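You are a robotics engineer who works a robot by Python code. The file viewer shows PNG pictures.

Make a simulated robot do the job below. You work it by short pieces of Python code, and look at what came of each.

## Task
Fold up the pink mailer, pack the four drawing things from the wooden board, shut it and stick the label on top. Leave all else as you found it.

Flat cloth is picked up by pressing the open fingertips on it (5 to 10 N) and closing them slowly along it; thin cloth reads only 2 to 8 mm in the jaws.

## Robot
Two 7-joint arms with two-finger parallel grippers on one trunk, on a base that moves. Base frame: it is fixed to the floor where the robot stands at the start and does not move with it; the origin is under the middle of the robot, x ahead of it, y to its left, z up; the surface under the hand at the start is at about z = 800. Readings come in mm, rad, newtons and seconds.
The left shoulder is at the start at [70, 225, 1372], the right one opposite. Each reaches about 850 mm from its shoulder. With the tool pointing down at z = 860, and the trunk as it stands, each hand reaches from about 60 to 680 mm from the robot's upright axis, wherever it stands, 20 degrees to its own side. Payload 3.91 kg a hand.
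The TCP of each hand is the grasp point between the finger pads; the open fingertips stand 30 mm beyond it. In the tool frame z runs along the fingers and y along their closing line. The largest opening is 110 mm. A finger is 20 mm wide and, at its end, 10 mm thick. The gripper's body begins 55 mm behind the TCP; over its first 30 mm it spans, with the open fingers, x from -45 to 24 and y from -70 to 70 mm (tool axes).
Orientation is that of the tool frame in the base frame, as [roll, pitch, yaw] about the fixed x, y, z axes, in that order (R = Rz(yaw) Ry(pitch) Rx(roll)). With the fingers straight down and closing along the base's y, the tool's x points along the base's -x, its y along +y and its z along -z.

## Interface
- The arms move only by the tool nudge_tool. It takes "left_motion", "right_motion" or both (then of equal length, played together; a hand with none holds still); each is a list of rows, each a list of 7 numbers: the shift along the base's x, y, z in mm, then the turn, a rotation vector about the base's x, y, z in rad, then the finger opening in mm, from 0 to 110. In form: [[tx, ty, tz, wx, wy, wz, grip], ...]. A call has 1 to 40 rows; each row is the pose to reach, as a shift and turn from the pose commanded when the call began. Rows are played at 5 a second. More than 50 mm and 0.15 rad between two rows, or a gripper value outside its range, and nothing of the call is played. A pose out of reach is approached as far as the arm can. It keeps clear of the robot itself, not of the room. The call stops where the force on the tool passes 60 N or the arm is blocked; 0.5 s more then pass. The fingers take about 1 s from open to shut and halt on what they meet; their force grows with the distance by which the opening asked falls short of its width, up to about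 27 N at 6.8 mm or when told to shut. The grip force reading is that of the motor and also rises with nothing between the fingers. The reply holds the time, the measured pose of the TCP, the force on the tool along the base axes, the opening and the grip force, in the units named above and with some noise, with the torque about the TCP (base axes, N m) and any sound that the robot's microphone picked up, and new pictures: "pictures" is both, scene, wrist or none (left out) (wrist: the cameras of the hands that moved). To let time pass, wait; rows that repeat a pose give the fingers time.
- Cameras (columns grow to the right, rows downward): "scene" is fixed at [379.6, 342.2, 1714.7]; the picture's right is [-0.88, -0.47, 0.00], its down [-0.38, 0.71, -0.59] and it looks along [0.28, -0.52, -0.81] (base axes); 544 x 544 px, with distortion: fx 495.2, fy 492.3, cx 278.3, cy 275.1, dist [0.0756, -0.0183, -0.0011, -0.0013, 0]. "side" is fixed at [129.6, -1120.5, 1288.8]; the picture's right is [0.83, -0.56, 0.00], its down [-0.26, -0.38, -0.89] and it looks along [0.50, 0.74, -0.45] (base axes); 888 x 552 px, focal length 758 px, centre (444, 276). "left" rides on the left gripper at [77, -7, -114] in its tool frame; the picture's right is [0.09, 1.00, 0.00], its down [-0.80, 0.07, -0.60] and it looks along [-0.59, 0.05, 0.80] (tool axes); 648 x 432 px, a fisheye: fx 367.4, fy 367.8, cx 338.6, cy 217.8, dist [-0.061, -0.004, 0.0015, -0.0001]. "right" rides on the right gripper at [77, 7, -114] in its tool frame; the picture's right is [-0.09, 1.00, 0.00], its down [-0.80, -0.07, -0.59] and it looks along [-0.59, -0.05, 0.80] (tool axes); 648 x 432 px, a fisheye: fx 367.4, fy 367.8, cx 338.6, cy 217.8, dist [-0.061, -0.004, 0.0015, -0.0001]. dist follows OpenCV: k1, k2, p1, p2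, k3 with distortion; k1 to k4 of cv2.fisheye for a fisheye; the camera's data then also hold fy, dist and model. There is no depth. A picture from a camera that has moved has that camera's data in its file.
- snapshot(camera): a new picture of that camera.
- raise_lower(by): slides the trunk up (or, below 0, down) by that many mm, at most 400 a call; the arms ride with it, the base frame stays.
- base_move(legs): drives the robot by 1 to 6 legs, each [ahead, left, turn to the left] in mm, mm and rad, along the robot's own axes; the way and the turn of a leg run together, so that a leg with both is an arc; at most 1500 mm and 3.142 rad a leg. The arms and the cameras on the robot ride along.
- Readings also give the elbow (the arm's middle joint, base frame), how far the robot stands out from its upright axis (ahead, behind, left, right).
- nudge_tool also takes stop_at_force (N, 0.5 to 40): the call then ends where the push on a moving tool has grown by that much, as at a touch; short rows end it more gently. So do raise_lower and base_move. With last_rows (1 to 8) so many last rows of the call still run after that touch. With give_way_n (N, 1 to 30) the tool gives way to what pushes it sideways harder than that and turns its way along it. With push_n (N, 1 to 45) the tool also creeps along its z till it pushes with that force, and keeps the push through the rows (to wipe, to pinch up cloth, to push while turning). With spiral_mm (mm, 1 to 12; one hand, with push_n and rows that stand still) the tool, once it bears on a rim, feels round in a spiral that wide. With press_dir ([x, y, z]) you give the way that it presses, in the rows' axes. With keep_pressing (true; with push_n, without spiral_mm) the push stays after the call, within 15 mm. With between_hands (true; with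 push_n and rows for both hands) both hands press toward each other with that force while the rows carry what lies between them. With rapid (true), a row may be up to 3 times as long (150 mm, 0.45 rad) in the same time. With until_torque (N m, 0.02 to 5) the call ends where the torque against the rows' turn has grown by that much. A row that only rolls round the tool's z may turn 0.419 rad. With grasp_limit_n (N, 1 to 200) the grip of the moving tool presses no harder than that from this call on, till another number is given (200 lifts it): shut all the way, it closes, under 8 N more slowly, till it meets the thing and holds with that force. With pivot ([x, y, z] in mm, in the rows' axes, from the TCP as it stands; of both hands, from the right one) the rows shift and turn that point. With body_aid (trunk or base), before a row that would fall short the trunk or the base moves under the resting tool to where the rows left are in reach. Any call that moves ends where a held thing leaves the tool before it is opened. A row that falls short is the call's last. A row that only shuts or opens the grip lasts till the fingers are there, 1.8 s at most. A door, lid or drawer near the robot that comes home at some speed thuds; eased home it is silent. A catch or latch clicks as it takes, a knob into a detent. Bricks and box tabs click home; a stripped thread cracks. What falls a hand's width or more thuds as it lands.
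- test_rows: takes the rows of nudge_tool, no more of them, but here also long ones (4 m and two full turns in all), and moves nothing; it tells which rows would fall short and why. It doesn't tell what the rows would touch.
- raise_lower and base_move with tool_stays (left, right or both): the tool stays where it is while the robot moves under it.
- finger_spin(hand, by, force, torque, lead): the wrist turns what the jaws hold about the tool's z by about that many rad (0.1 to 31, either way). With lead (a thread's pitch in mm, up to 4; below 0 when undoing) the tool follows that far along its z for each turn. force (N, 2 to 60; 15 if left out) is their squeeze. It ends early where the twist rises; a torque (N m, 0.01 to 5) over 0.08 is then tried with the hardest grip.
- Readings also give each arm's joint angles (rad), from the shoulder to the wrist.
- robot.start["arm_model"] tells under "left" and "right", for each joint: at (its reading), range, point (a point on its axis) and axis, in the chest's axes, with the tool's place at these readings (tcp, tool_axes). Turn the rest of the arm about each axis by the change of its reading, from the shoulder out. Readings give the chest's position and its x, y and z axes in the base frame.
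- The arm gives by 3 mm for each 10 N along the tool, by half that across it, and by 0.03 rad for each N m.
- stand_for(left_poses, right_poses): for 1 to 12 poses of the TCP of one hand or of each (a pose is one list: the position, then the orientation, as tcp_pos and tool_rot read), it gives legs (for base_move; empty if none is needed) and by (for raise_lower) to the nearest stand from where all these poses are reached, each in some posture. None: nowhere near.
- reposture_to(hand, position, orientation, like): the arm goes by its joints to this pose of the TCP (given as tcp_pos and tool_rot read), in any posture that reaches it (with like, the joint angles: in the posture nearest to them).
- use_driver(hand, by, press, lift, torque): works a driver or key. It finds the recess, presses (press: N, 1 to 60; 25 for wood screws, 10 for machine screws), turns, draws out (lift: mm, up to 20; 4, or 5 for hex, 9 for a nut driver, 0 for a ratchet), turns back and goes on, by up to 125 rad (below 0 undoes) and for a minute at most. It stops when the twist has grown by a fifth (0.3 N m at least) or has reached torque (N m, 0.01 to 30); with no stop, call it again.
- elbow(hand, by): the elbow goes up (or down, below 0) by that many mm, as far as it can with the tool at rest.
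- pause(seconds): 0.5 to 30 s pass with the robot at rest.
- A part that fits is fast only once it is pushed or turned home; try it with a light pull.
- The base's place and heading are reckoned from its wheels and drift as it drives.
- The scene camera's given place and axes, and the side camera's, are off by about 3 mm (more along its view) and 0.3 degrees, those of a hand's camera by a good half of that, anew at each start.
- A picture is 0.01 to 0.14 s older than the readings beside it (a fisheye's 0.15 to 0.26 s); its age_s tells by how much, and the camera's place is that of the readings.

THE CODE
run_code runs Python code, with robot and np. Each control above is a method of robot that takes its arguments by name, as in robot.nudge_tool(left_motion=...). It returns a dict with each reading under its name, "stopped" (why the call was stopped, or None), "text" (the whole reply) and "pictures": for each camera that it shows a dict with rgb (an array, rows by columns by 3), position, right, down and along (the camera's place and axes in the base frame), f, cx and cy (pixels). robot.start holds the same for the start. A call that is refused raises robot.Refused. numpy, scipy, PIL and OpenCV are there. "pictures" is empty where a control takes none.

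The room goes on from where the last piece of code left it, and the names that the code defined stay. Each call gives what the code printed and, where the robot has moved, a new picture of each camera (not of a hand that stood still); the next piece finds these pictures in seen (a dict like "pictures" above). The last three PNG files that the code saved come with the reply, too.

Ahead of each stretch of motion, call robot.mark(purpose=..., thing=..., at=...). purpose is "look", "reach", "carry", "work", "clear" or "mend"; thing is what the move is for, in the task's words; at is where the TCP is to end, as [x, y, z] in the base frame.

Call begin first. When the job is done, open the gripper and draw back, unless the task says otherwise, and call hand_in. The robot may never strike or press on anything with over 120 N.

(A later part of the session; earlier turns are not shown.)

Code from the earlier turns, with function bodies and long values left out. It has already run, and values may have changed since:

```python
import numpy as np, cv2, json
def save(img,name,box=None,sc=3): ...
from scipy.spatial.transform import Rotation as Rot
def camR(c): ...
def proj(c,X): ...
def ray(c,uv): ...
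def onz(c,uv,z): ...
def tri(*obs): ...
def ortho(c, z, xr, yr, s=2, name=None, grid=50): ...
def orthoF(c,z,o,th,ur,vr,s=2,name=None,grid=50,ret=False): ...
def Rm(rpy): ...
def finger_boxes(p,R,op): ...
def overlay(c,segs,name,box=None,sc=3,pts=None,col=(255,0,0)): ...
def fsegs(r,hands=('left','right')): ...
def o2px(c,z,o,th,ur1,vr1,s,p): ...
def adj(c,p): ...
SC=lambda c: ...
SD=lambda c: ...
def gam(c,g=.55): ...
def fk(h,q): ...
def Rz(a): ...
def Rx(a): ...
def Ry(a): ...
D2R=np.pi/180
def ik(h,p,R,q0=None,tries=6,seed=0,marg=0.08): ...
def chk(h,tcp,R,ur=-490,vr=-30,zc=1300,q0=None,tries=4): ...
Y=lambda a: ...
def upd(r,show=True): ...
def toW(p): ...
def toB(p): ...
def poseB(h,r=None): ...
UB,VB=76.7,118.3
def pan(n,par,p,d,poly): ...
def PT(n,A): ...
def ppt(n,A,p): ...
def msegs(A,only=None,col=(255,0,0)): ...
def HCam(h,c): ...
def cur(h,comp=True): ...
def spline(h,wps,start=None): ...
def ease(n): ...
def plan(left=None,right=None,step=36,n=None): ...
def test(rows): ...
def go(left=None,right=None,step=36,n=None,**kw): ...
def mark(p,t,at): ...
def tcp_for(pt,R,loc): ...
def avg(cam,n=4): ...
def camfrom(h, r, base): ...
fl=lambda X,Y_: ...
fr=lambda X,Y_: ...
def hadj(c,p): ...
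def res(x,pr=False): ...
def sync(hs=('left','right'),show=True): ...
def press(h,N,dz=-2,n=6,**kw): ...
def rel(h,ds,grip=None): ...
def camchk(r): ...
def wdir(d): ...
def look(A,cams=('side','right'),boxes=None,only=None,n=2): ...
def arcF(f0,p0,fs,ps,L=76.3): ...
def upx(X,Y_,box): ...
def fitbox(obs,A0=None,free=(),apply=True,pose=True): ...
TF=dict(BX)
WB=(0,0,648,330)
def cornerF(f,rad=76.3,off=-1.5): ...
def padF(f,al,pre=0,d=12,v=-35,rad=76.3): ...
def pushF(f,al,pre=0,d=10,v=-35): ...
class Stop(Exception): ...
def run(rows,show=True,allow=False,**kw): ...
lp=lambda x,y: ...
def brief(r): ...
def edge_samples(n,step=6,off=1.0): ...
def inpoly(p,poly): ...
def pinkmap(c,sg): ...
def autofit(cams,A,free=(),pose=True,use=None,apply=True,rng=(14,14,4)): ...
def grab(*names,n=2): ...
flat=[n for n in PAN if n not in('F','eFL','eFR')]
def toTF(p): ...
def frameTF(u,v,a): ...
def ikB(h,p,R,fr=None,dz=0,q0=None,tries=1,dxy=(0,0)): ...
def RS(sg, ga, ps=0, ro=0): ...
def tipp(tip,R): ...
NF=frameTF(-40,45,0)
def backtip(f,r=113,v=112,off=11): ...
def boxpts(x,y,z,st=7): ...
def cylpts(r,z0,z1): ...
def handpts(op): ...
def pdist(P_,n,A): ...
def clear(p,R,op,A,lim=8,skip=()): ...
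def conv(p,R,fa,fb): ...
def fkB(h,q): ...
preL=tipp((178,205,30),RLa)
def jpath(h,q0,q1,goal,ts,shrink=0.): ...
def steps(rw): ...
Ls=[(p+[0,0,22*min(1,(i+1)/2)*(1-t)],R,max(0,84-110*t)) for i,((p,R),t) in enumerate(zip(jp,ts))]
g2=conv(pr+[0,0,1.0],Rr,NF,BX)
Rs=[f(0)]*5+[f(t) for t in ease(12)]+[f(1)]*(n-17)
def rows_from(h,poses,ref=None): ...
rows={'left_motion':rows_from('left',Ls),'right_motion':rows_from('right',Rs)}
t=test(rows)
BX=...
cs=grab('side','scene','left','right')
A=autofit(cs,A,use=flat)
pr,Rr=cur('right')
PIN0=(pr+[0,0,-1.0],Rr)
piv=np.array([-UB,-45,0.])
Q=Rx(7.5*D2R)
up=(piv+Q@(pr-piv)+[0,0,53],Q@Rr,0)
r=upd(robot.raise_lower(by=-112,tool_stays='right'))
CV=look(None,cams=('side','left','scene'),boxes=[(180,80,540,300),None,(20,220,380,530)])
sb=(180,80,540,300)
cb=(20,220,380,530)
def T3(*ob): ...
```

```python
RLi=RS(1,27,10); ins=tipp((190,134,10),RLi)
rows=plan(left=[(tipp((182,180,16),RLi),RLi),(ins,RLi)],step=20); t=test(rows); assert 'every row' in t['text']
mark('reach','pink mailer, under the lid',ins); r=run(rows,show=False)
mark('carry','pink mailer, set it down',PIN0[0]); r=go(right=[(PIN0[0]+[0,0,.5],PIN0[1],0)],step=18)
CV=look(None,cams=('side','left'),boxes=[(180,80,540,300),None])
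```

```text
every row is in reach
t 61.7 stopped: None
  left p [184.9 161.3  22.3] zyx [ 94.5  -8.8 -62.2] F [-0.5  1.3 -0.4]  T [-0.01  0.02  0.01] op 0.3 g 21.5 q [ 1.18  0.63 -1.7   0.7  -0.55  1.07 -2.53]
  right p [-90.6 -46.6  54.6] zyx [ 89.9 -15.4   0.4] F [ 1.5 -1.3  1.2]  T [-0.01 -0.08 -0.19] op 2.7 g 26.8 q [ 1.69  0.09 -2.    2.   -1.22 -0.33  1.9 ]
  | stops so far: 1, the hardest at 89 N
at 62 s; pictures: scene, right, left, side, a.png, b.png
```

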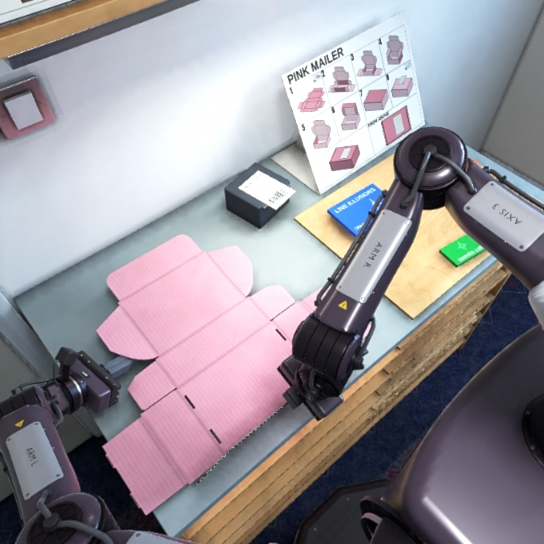

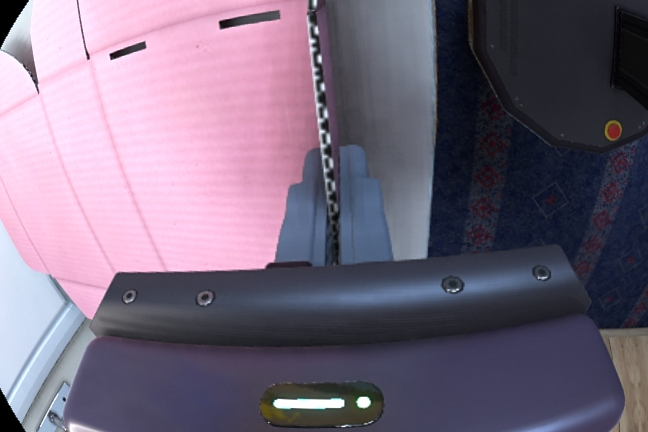

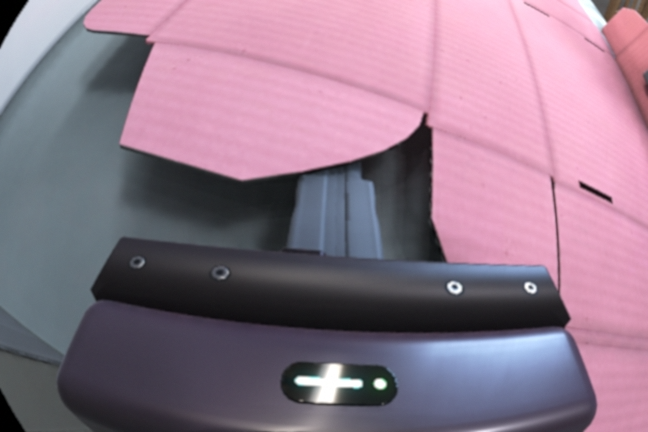

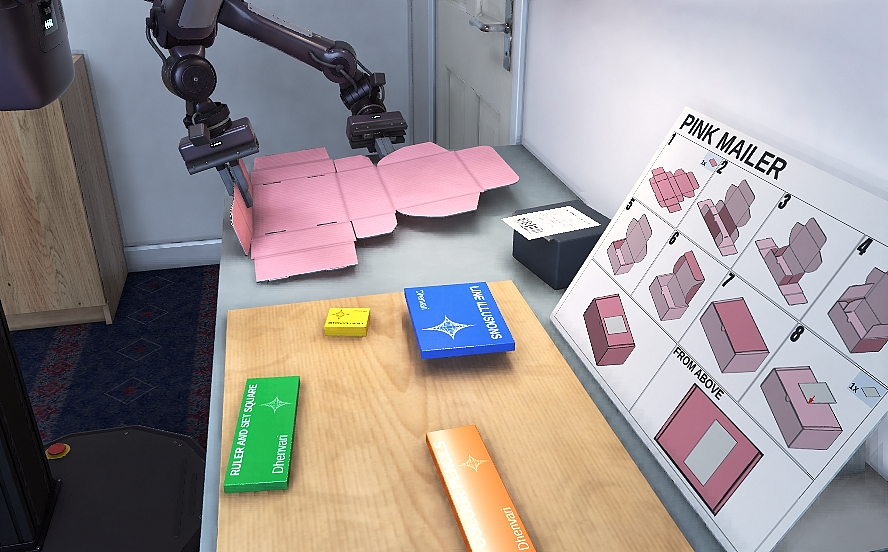

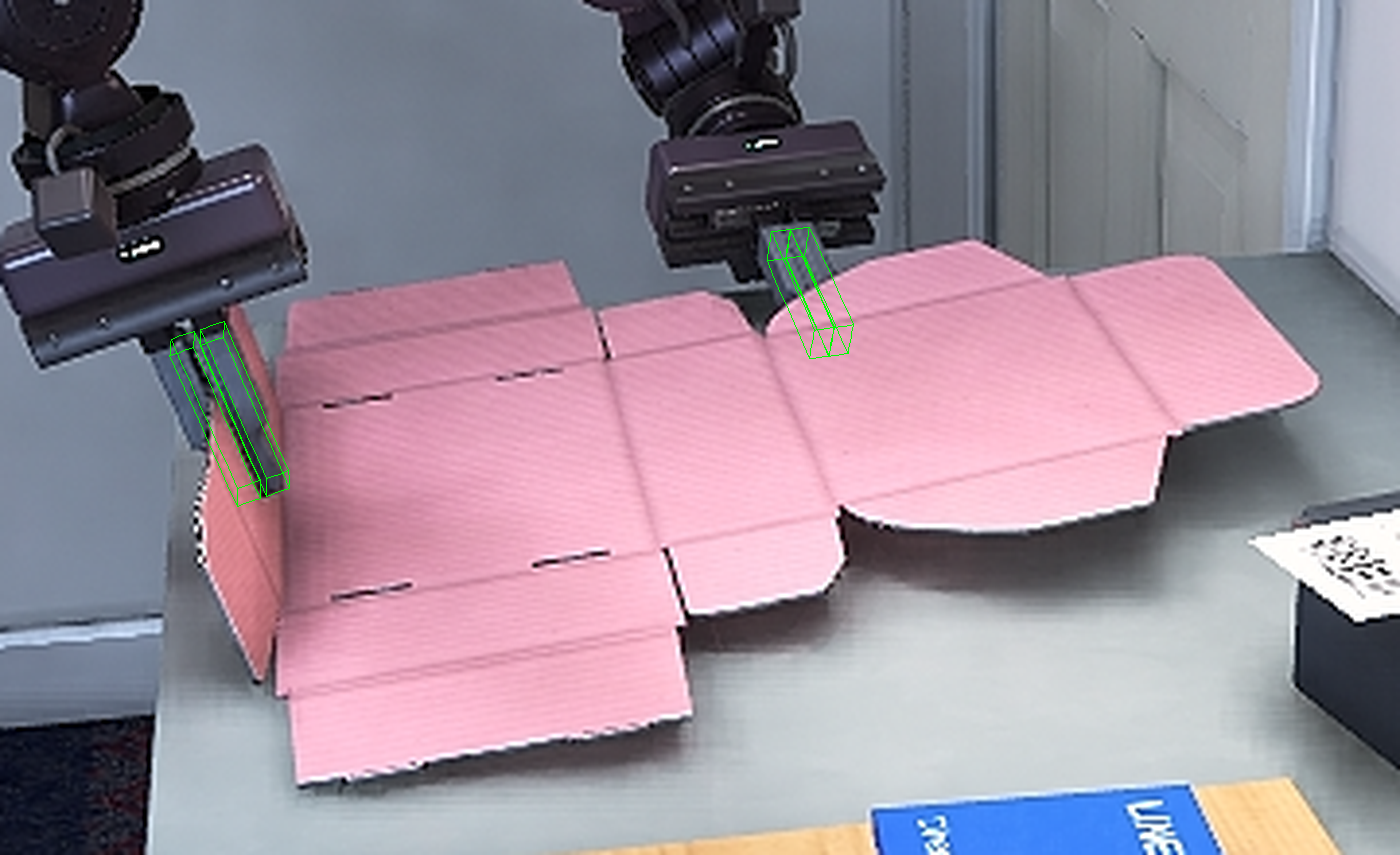

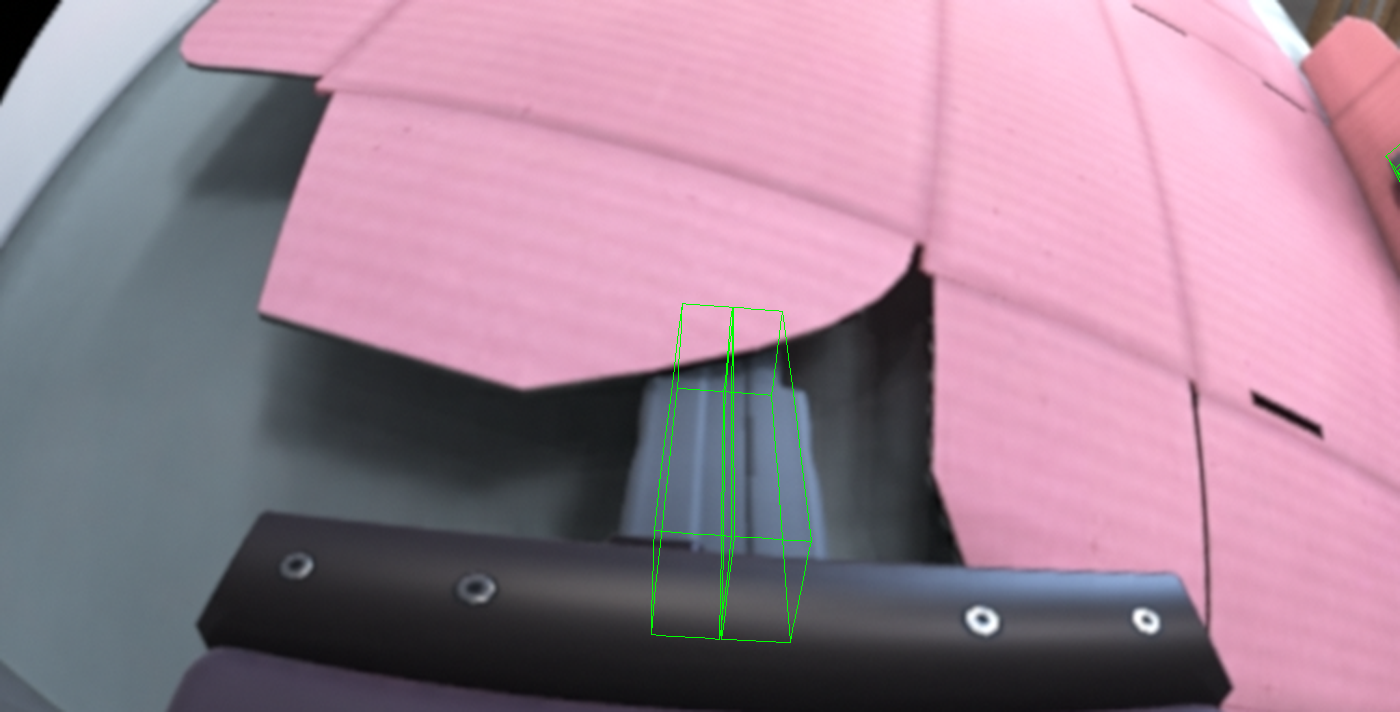

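```python
RL2=RS(1,14,10); l2p=tipp((190,120,29),RL2)
f,_=spline('left',[(l2p,RL2,0)])
pr,Rr=cur('right')
fR,Lr=spline('right',[(pr+[0,0,1],Rr,40),((-88,-30,112),Ry(-10*D2R)@Y(90),76),((-30,25,118),Y(90),80),((-12,45,70),Y(90),80),((-12,45,36),Y(90),80)])
tsr=ease(13); Rs=[(pr,Rr,0)]*3+[fR(t) for t in tsr]; Ls=[f(t) for t in ease(4)]+[f(1)]*12
rows={'left_motion':rows_from('left',Ls),'right_motion':rows_from('right',Rs)}; print(steps(rows['right_motion'])); t=test(rows)
for p,R,g in Rs[3:]: print(p.round(),round(g),clear(p,R,max(g,3),{'F':80,'B':15},lim=6))
```

```text
(np.float64(28.608882174512456), np.float64(0.052726088276335056))
every row is in reach
[-91. -47.  55.] 8 [('f+', 'F', 4.1), ('f-', 'F', -1.4)]
[-91. -47.  55.] 24 [('f-', 'F', 5.5)]
[-91. -46.  57.] 43 []
[-90. -41.  83.] 58 []
[-88. -32. 110.] 73 []
[-80. -19. 114.] 77 []
[-60.  -1. 117.] 78 []
[-38.  18. 118.] 79 []
[-25.  31. 114.] 80 []
[-15.  41.  91.] 80 []
[-12.  45.  65.] 80 []
[-12.  45.  46.] 80 []
[-12.  45.  36.] 80 [('f+', 'base', 5.8), ('f-', 'base', 5.8)]
at 62 s; pictures: scene, side
```

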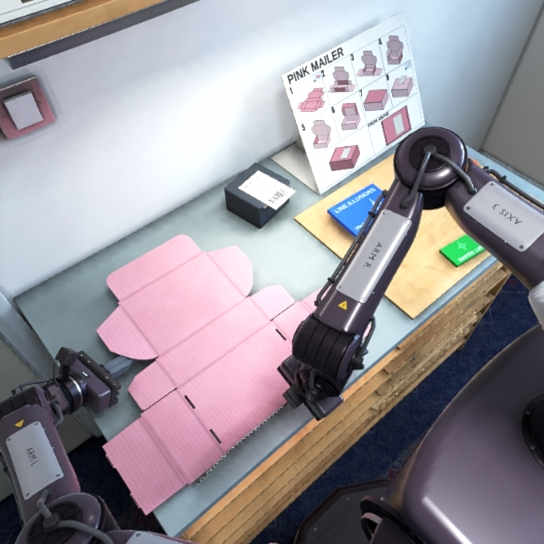

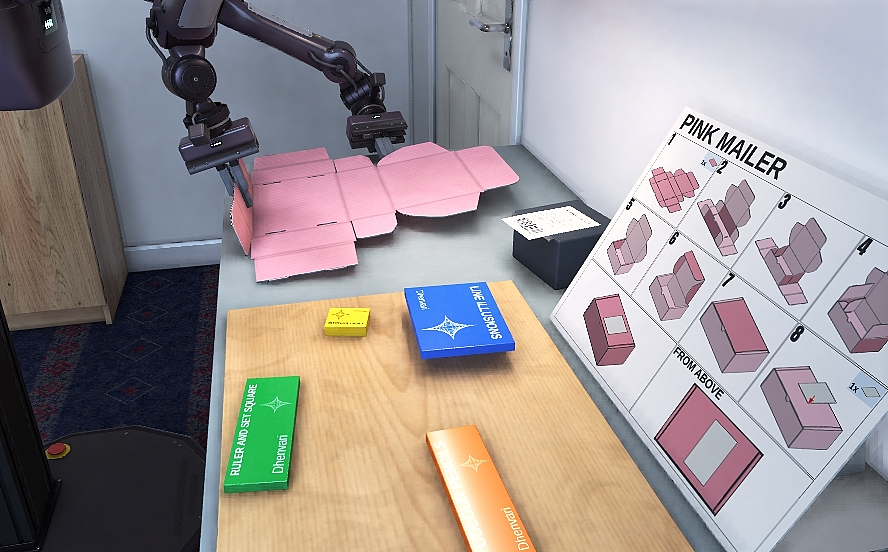

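```python
mark('reach','pink mailer, hold its floor down',(-12,45,31)); r=run(rows,show=False); lastL=Ls[-1]
r=press('right',17,dz=-4,n=5)
cs=grab('side','scene','left','right'); A=autofit(cs,A,use=['base','SL','SR','IL','IR','TL','TR'])
A['B']=18
CV=look(A,cams=('side','left','scene'),boxes=[(180,80,540,300),None,(20,220,380,530)])
```

```text
t 66.9 stopped: None
  left p [185.2 147.   36.4] zyx [ 92.3  -9.5 -75.5] F [-3.4  0.9 -4.9] Fm [-2.41 -0.06 -5.13] T [ 0.09 -0.01 -0.03] op 0.3 g 21.2 q [ 1.08  0.55 -1.58  0.54 -0.48  1.28 -2.54]
  right p [-8.5 45.2 31.5] zyx [90.1 -0.4 -0.3] F [ 2.2 -1.4 17.4] Fm [ 1.82 -2.   14.2 ] T [-0.01  0.02 -0.04] op 79.8 g 1.4 q [ 1.64 -0.21 -2.06  1.29 -1.1   0.19  1.53]
  | stops so far: 1, the hardest at 89 N
autofit shift [-1.7  -0.07 -2.77] {} -128
at 67 s; pictures: scene, right, left, side, a.png, b.png, c.png
```

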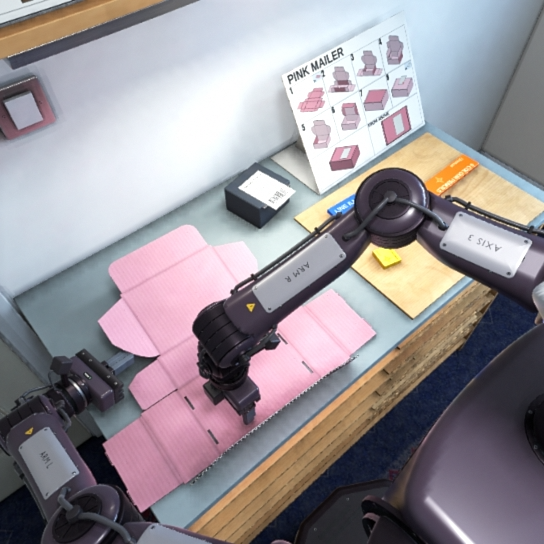

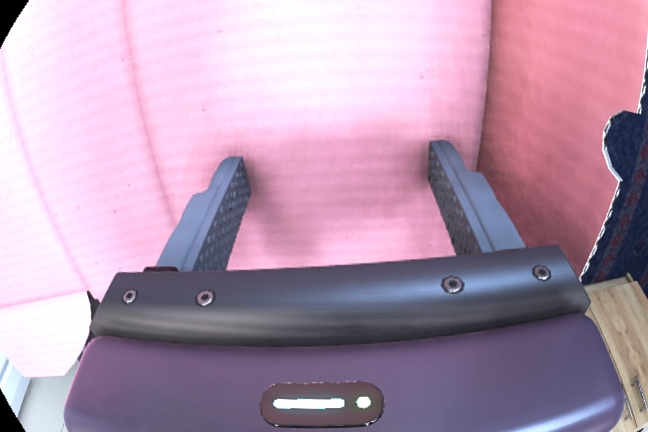

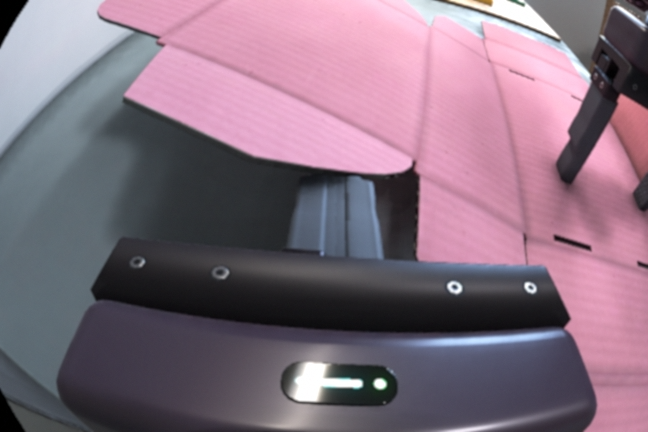

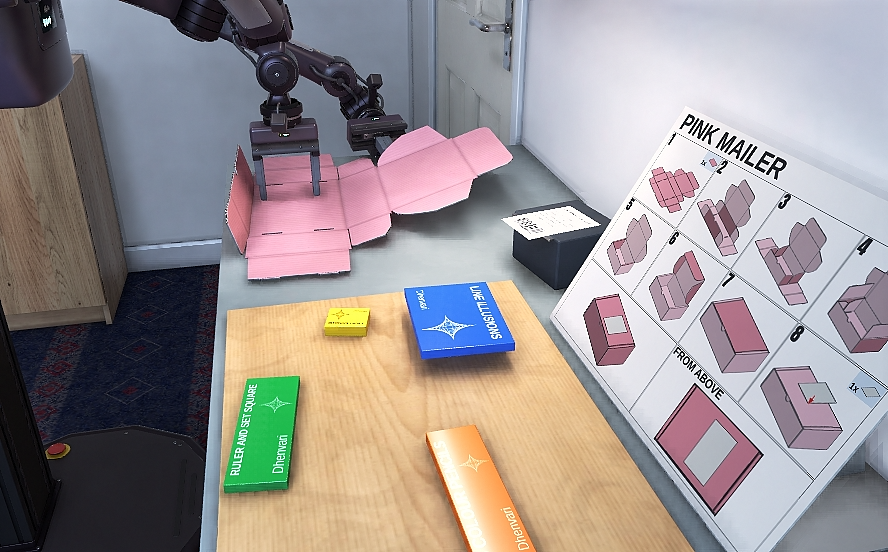

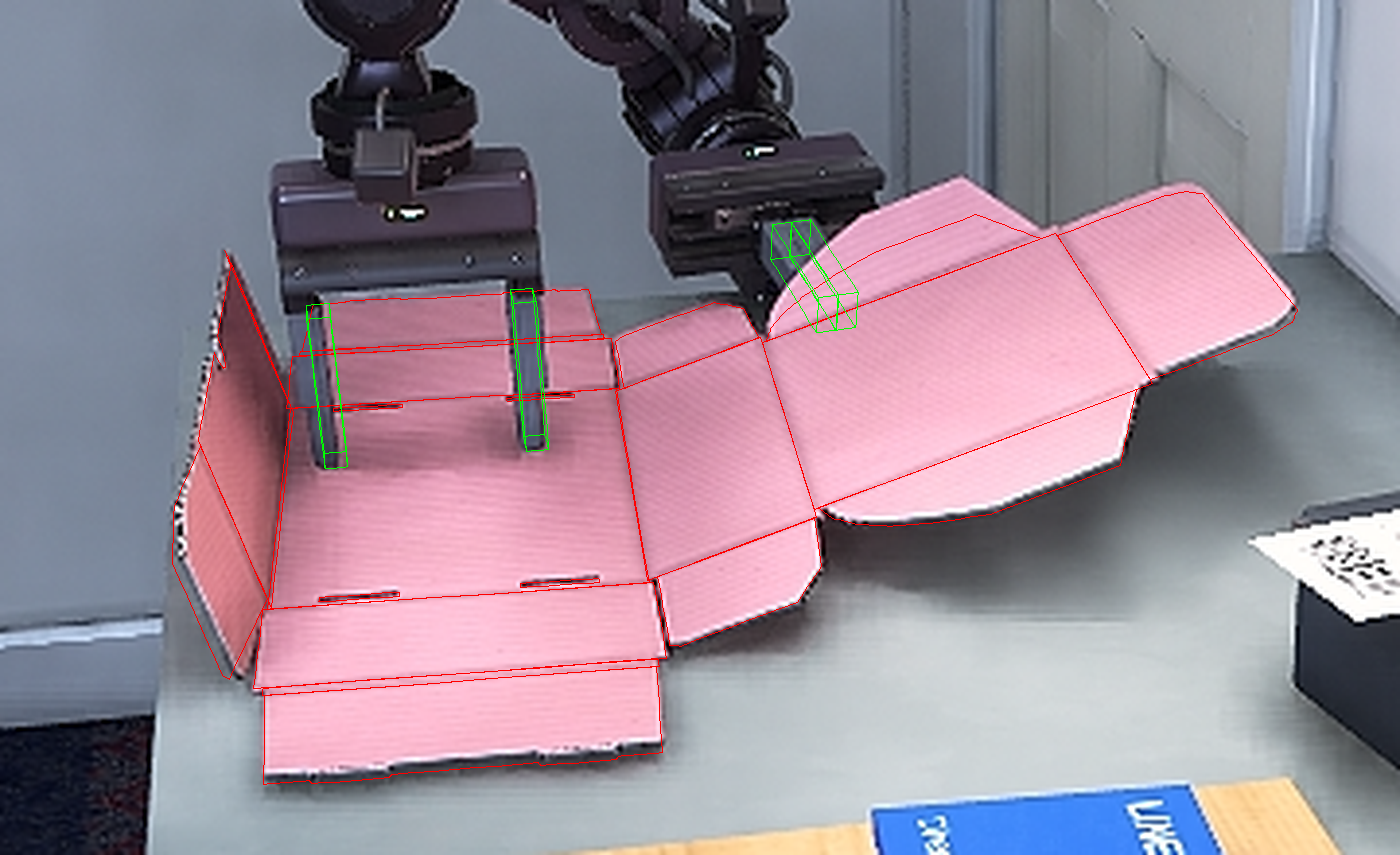

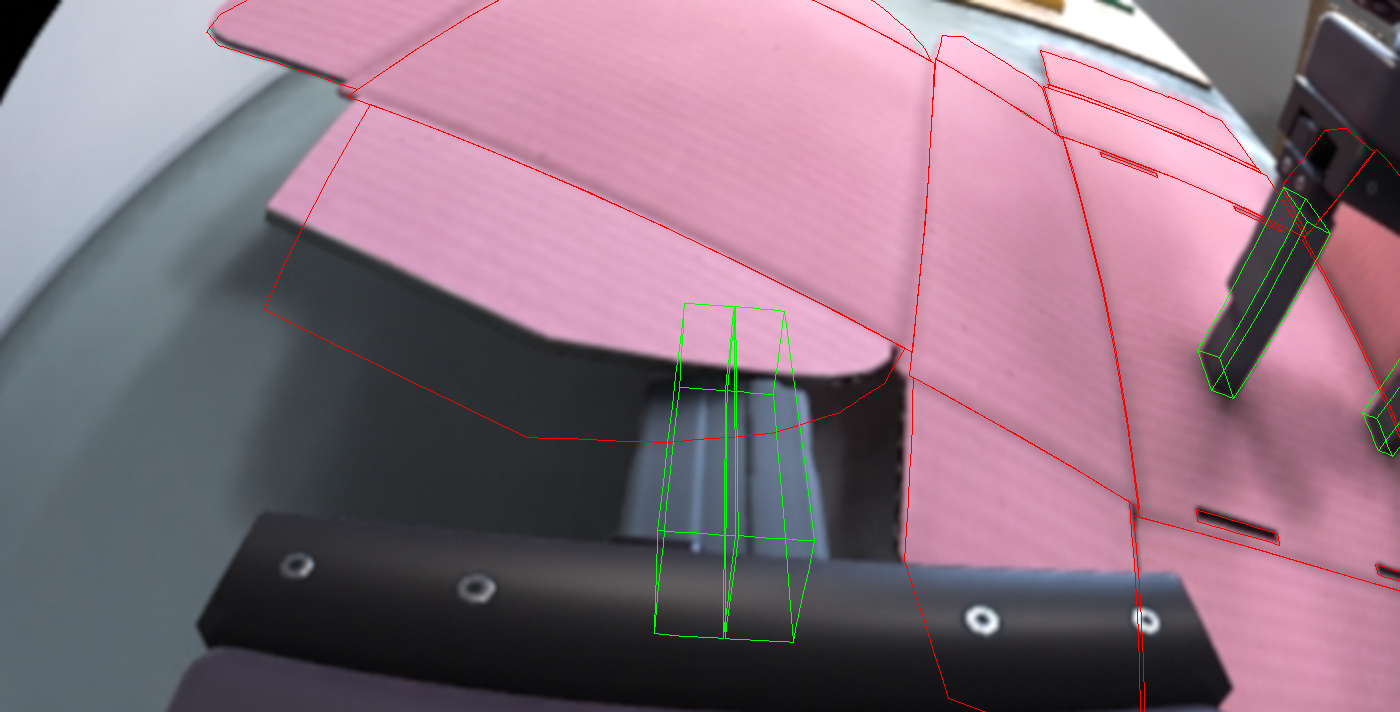

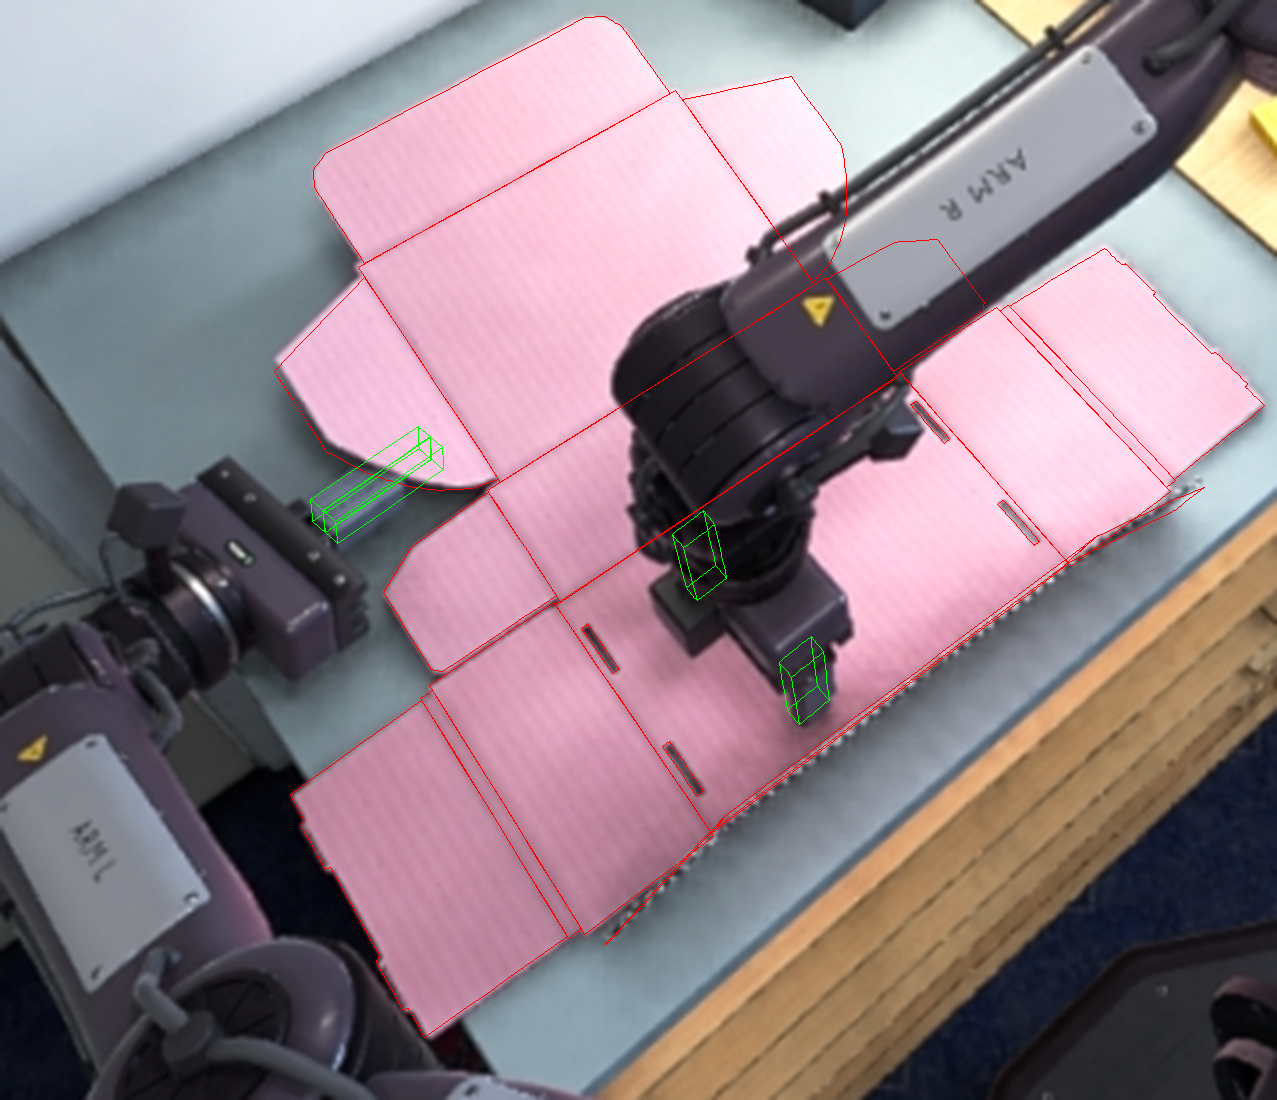

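```python
def backpose(f,ga,ps,v=110,r=113,off=12):
    R=RS(1,ga,ps); return (tipp(backtip(f,r,v,off),R),R,0)
seq=[backpose(*a) for a in [(24,10,12,122),(31,5,11,116),(41,1,8,112),(52,0,4),(64,0,1),(76,0,0),(86,0,0),(91,0,0),(92,0,0),(92,0,0),(92,0,0)]]
for s,f in zip(seq,(22,29,39,50,62,74,84,89,90)): print(f,clear(s[0],s[1],0,{'F':75,'B':f,'dL':8},lim=5))
print(clear(*poseB('right'),80,{'F':75,'B':92,'lid':5},lim=15))
rows={'left_motion':rows_from('left',seq)}; print(steps(rows['left_motion'])); t=test(rows)
if 'every row' in t['text']:
    mark('work','pink mailer, fold up the back wall',seq[-1][0]); r=run(rows); lastL=seq[-1]
    A['B']=90; CV=look(A,cams=('side','left'),boxes=[(160,0,480,300),None])
```

```text
22 [('f+', 'dL', -1.5), ('f-', 'dL', -1.4)]
29 [('f+', 'dL', -1.4), ('f-', 'dL', -1.2)]
39 [('f+', 'lid', 3.5), ('f+', 'dL', -1.5), ('f-', 'lid', 4.9), ('f-', 'dL', -1.2)]
50 [('f+', 'lid', 2.3), ('f+', 'dL', -1.5), ('f-', 'lid', 3.0), ('f-', 'dL', 0.1)]
62 [('f+', 'lid', 2.8), ('f+', 'dL', -1.5), ('f-', 'lid', 3.4), ('f-', 'dL', 2.1)]
74 [('f+', 'lid', 3.0), ('f+', 'dL', -1.5), ('f-', 'lid', 4.9), ('f-', 'dL', 4.3)]
84 [('f+', 'lid', 3.0), ('f+', 'dL', -1.5)]
89 [('f+', 'lid', 3.0), ('f+', 'dL', -1.5)]
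90 [('f+', 'lid', 3.0), ('f+', 'dL', -1.5)]
[('f+', 'table', 3.7), ('f+', 'base', 0.9), ('f-', 'table', 4.3), ('f-', 'base', 1.5), ('j6', 'lid', 11.3), ('j6', 'tuck', 10.3)]
(np.float64(23.287064448038333), np.float64(0.0889935928746552))
every row is in reach
t 69.2 stopped: None
  left p [ 84.6 140.6 115.2] zyx [ 90.   -0.2 -90.5] F [ 2.7  0.6 -0.4] Fm [ 2.19  0.52 -0.65] T [0.03 0.   0.02] op 0.3 g 20.7 q [ 1.01  0.87 -1.45  1.09 -0.51  1.38 -2.54]
  right p [-10.4  43.9  31.2] zyx [92.7 -0.1 -0.4] F [ 0.2 -3.7 19. ] Fm [ 0.79 -3.74 18.38] T [-0.03  0.02 -0.12] op 79.3 g 0.1 q [ 1.64 -0.21 -2.06  1.28 -1.11  0.19  1.52]
  | stops so far: 1, the hardest at 89 N
at 69 s; pictures: scene, left, side, a.png, b.png
```

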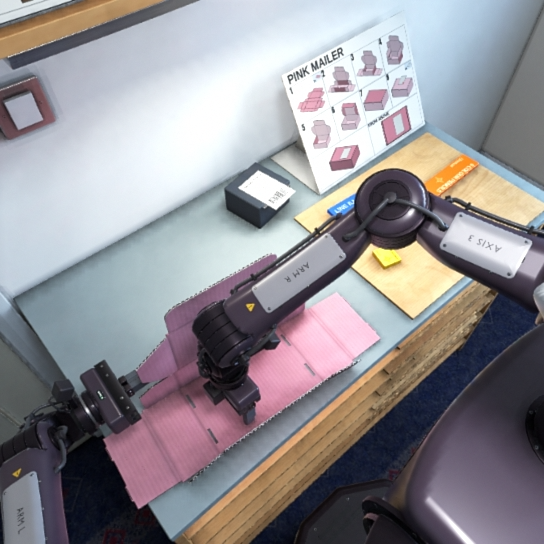

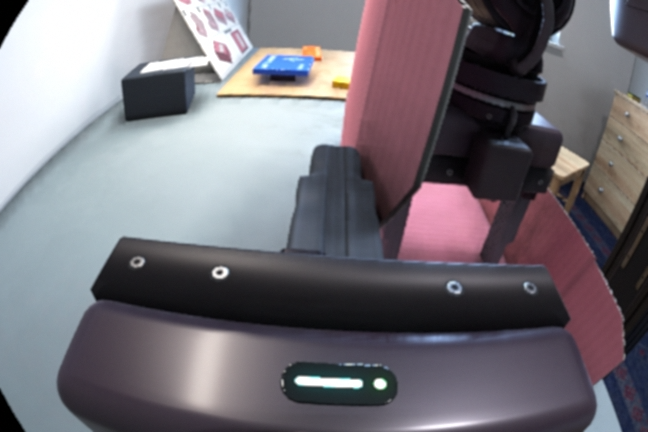

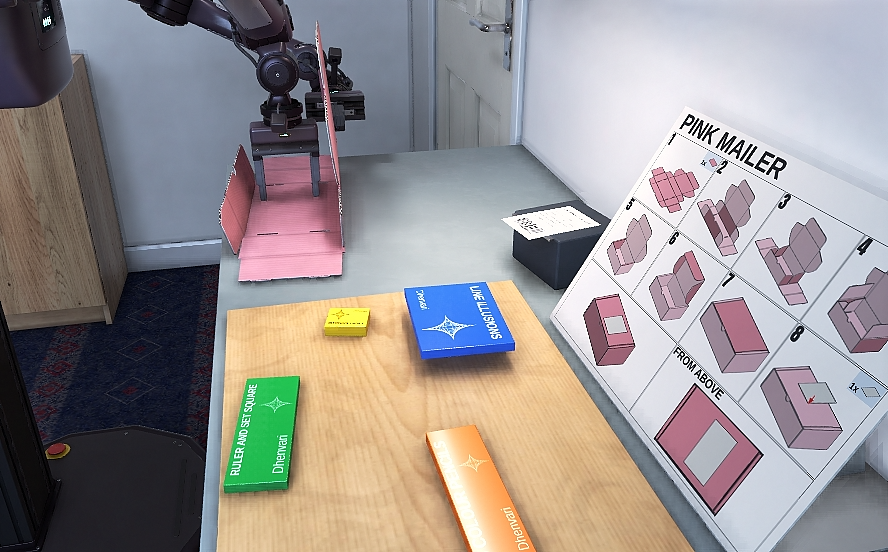

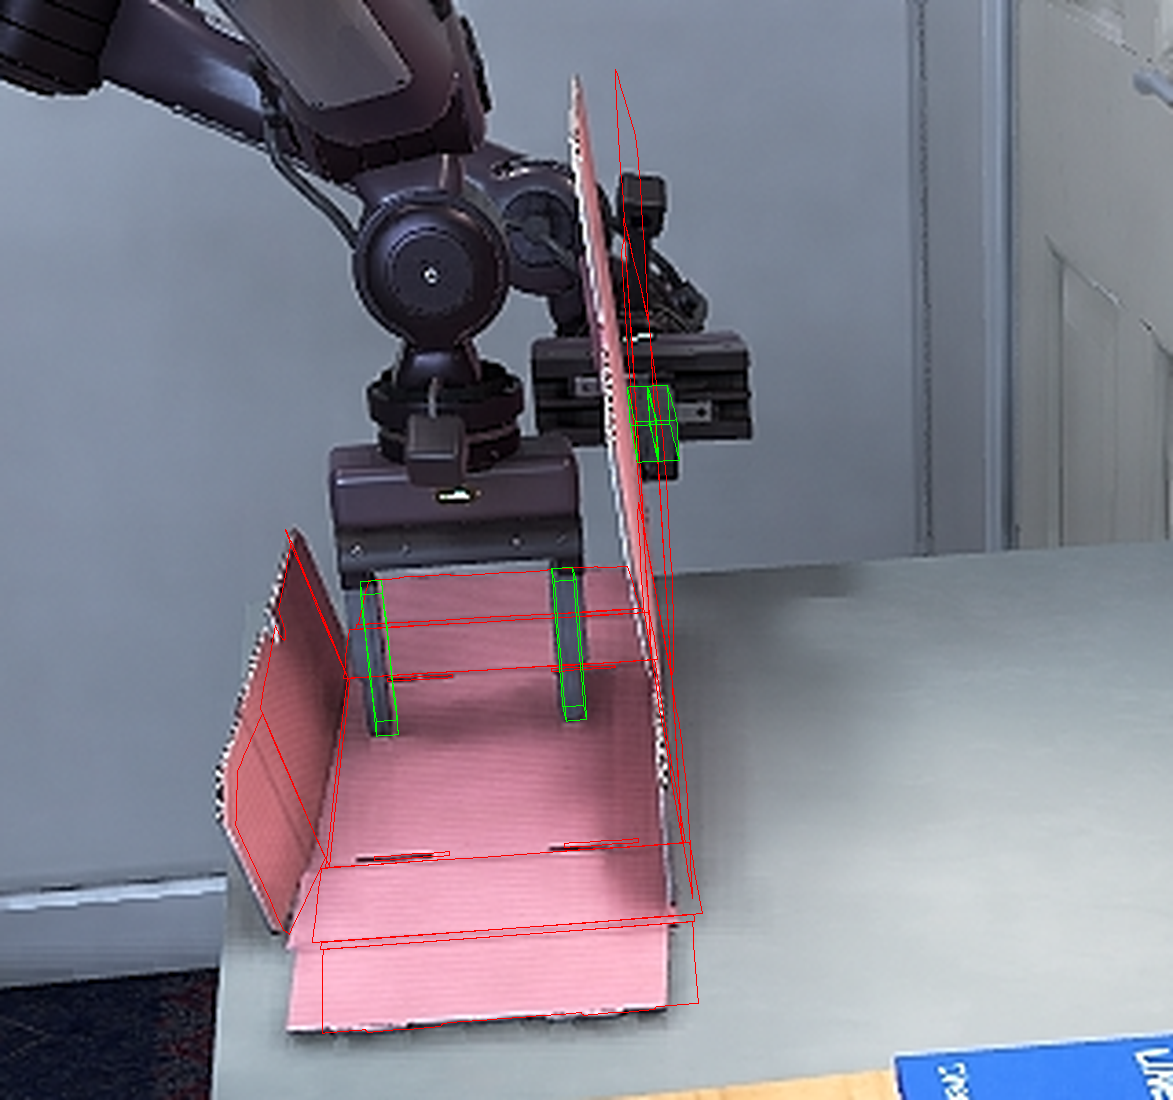

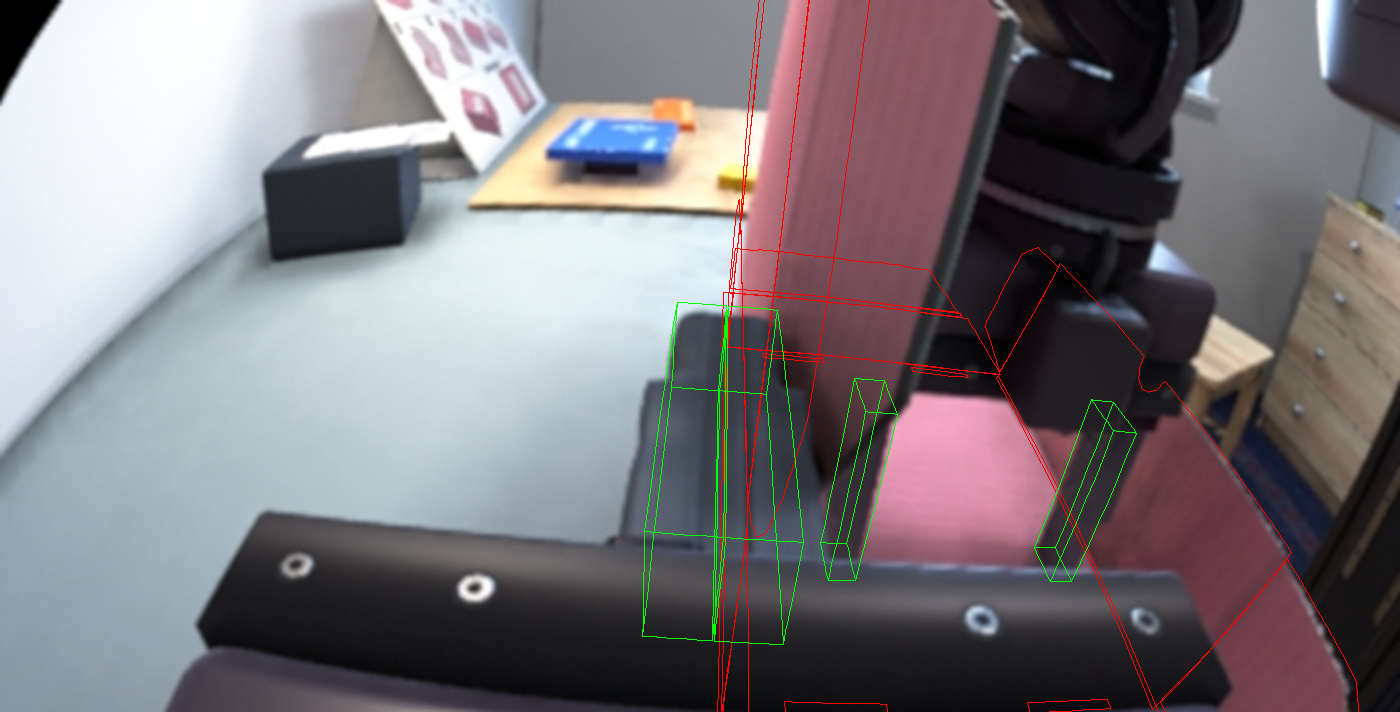

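```python
SIDEP=['base','SL','SR','IL','IR','TL','TR']
old=dict(BX); A=autofit(grab('side','scene'),A,use=SIDEP); lastL=conv(lastL[0],lastL[1],old,BX)
seq=[backpose(*a) for a in [(87,0,1),(76,0,0),(63,0,1),(50,0,4),(40,1,7),(34,2,9),(32,2,9)]]
fR,_=spline('right',[((-10,35,46),Y(90),80),((-5,-100,52),Y(90),104),((0,-215,46),Y(90),110),((0,-236,34),Y(90),110)])
pr,Rr=cur('right')
Ls=seq+[seq[-1]]*10; Rs=[(pr,Rr,80)]*7+[fR(t) for t in ease(10)]
rowsL={'left_motion':rows_from('left',seq,ref=lastL)}; test(rowsL)
rowsR={'right_motion':rows_from('right',Rs[7:])}; print(steps(rowsR['right_motion'])); test(rowsR)
print([np.round(p[0]).tolist() for p in Rs[7:]])
mark('work','pink mailer, ease the back wall back',seq[-1][0]); r=run(rowsL); lastL=seq[-1]
A['B']=36; CV=look(A,cams=('side','left'),boxes=[(160,0,520,300),None])
```

```text
autofit shift [-3.81 -1.41 -1.88] {} -136
every row is in reach
(np.float64(39.679613640173606), np.float64(0.0474144094754173))
every row is in reach
[[-10.0, 40.0, 40.0], [-10.0, 22.0, 48.0], [-9.0, -11.0, 50.0], [-7.0, -50.0, 52.0], [-5.0, -90.0, 52.0], [-4.0, -126.0, 52.0], [-2.0, -162.0, 50.0], [-0.0, -198.0, 48.0], [0.0, -224.0, 43.0], [0.0, -236.0, 34.0]]
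t 71.6 stopped: None
  left p [174.9 139.8  49.7] zyx [ 90.3  -9.1 -88.6] F [0.7 0.4 0. ]  T [-0.04  0.02  0.01] op 0.3 g 20.8 q [ 1.02  0.32 -1.57  0.17 -0.22  1.64 -2.34]
  right p [-8.1 45.1 31.2] zyx [94.6 -0.1 -0.4] F [ 1.  -4.2 17.5]  T [-0.04  0.05 -0.13] op 79.3 g 0.0 q [ 1.64 -0.21 -2.06  1.29 -1.11  0.2   1.53]
  | stops so far: 1, the hardest at 89 N
at 72 s; pictures: scene, left, side, a.png, b.png
```

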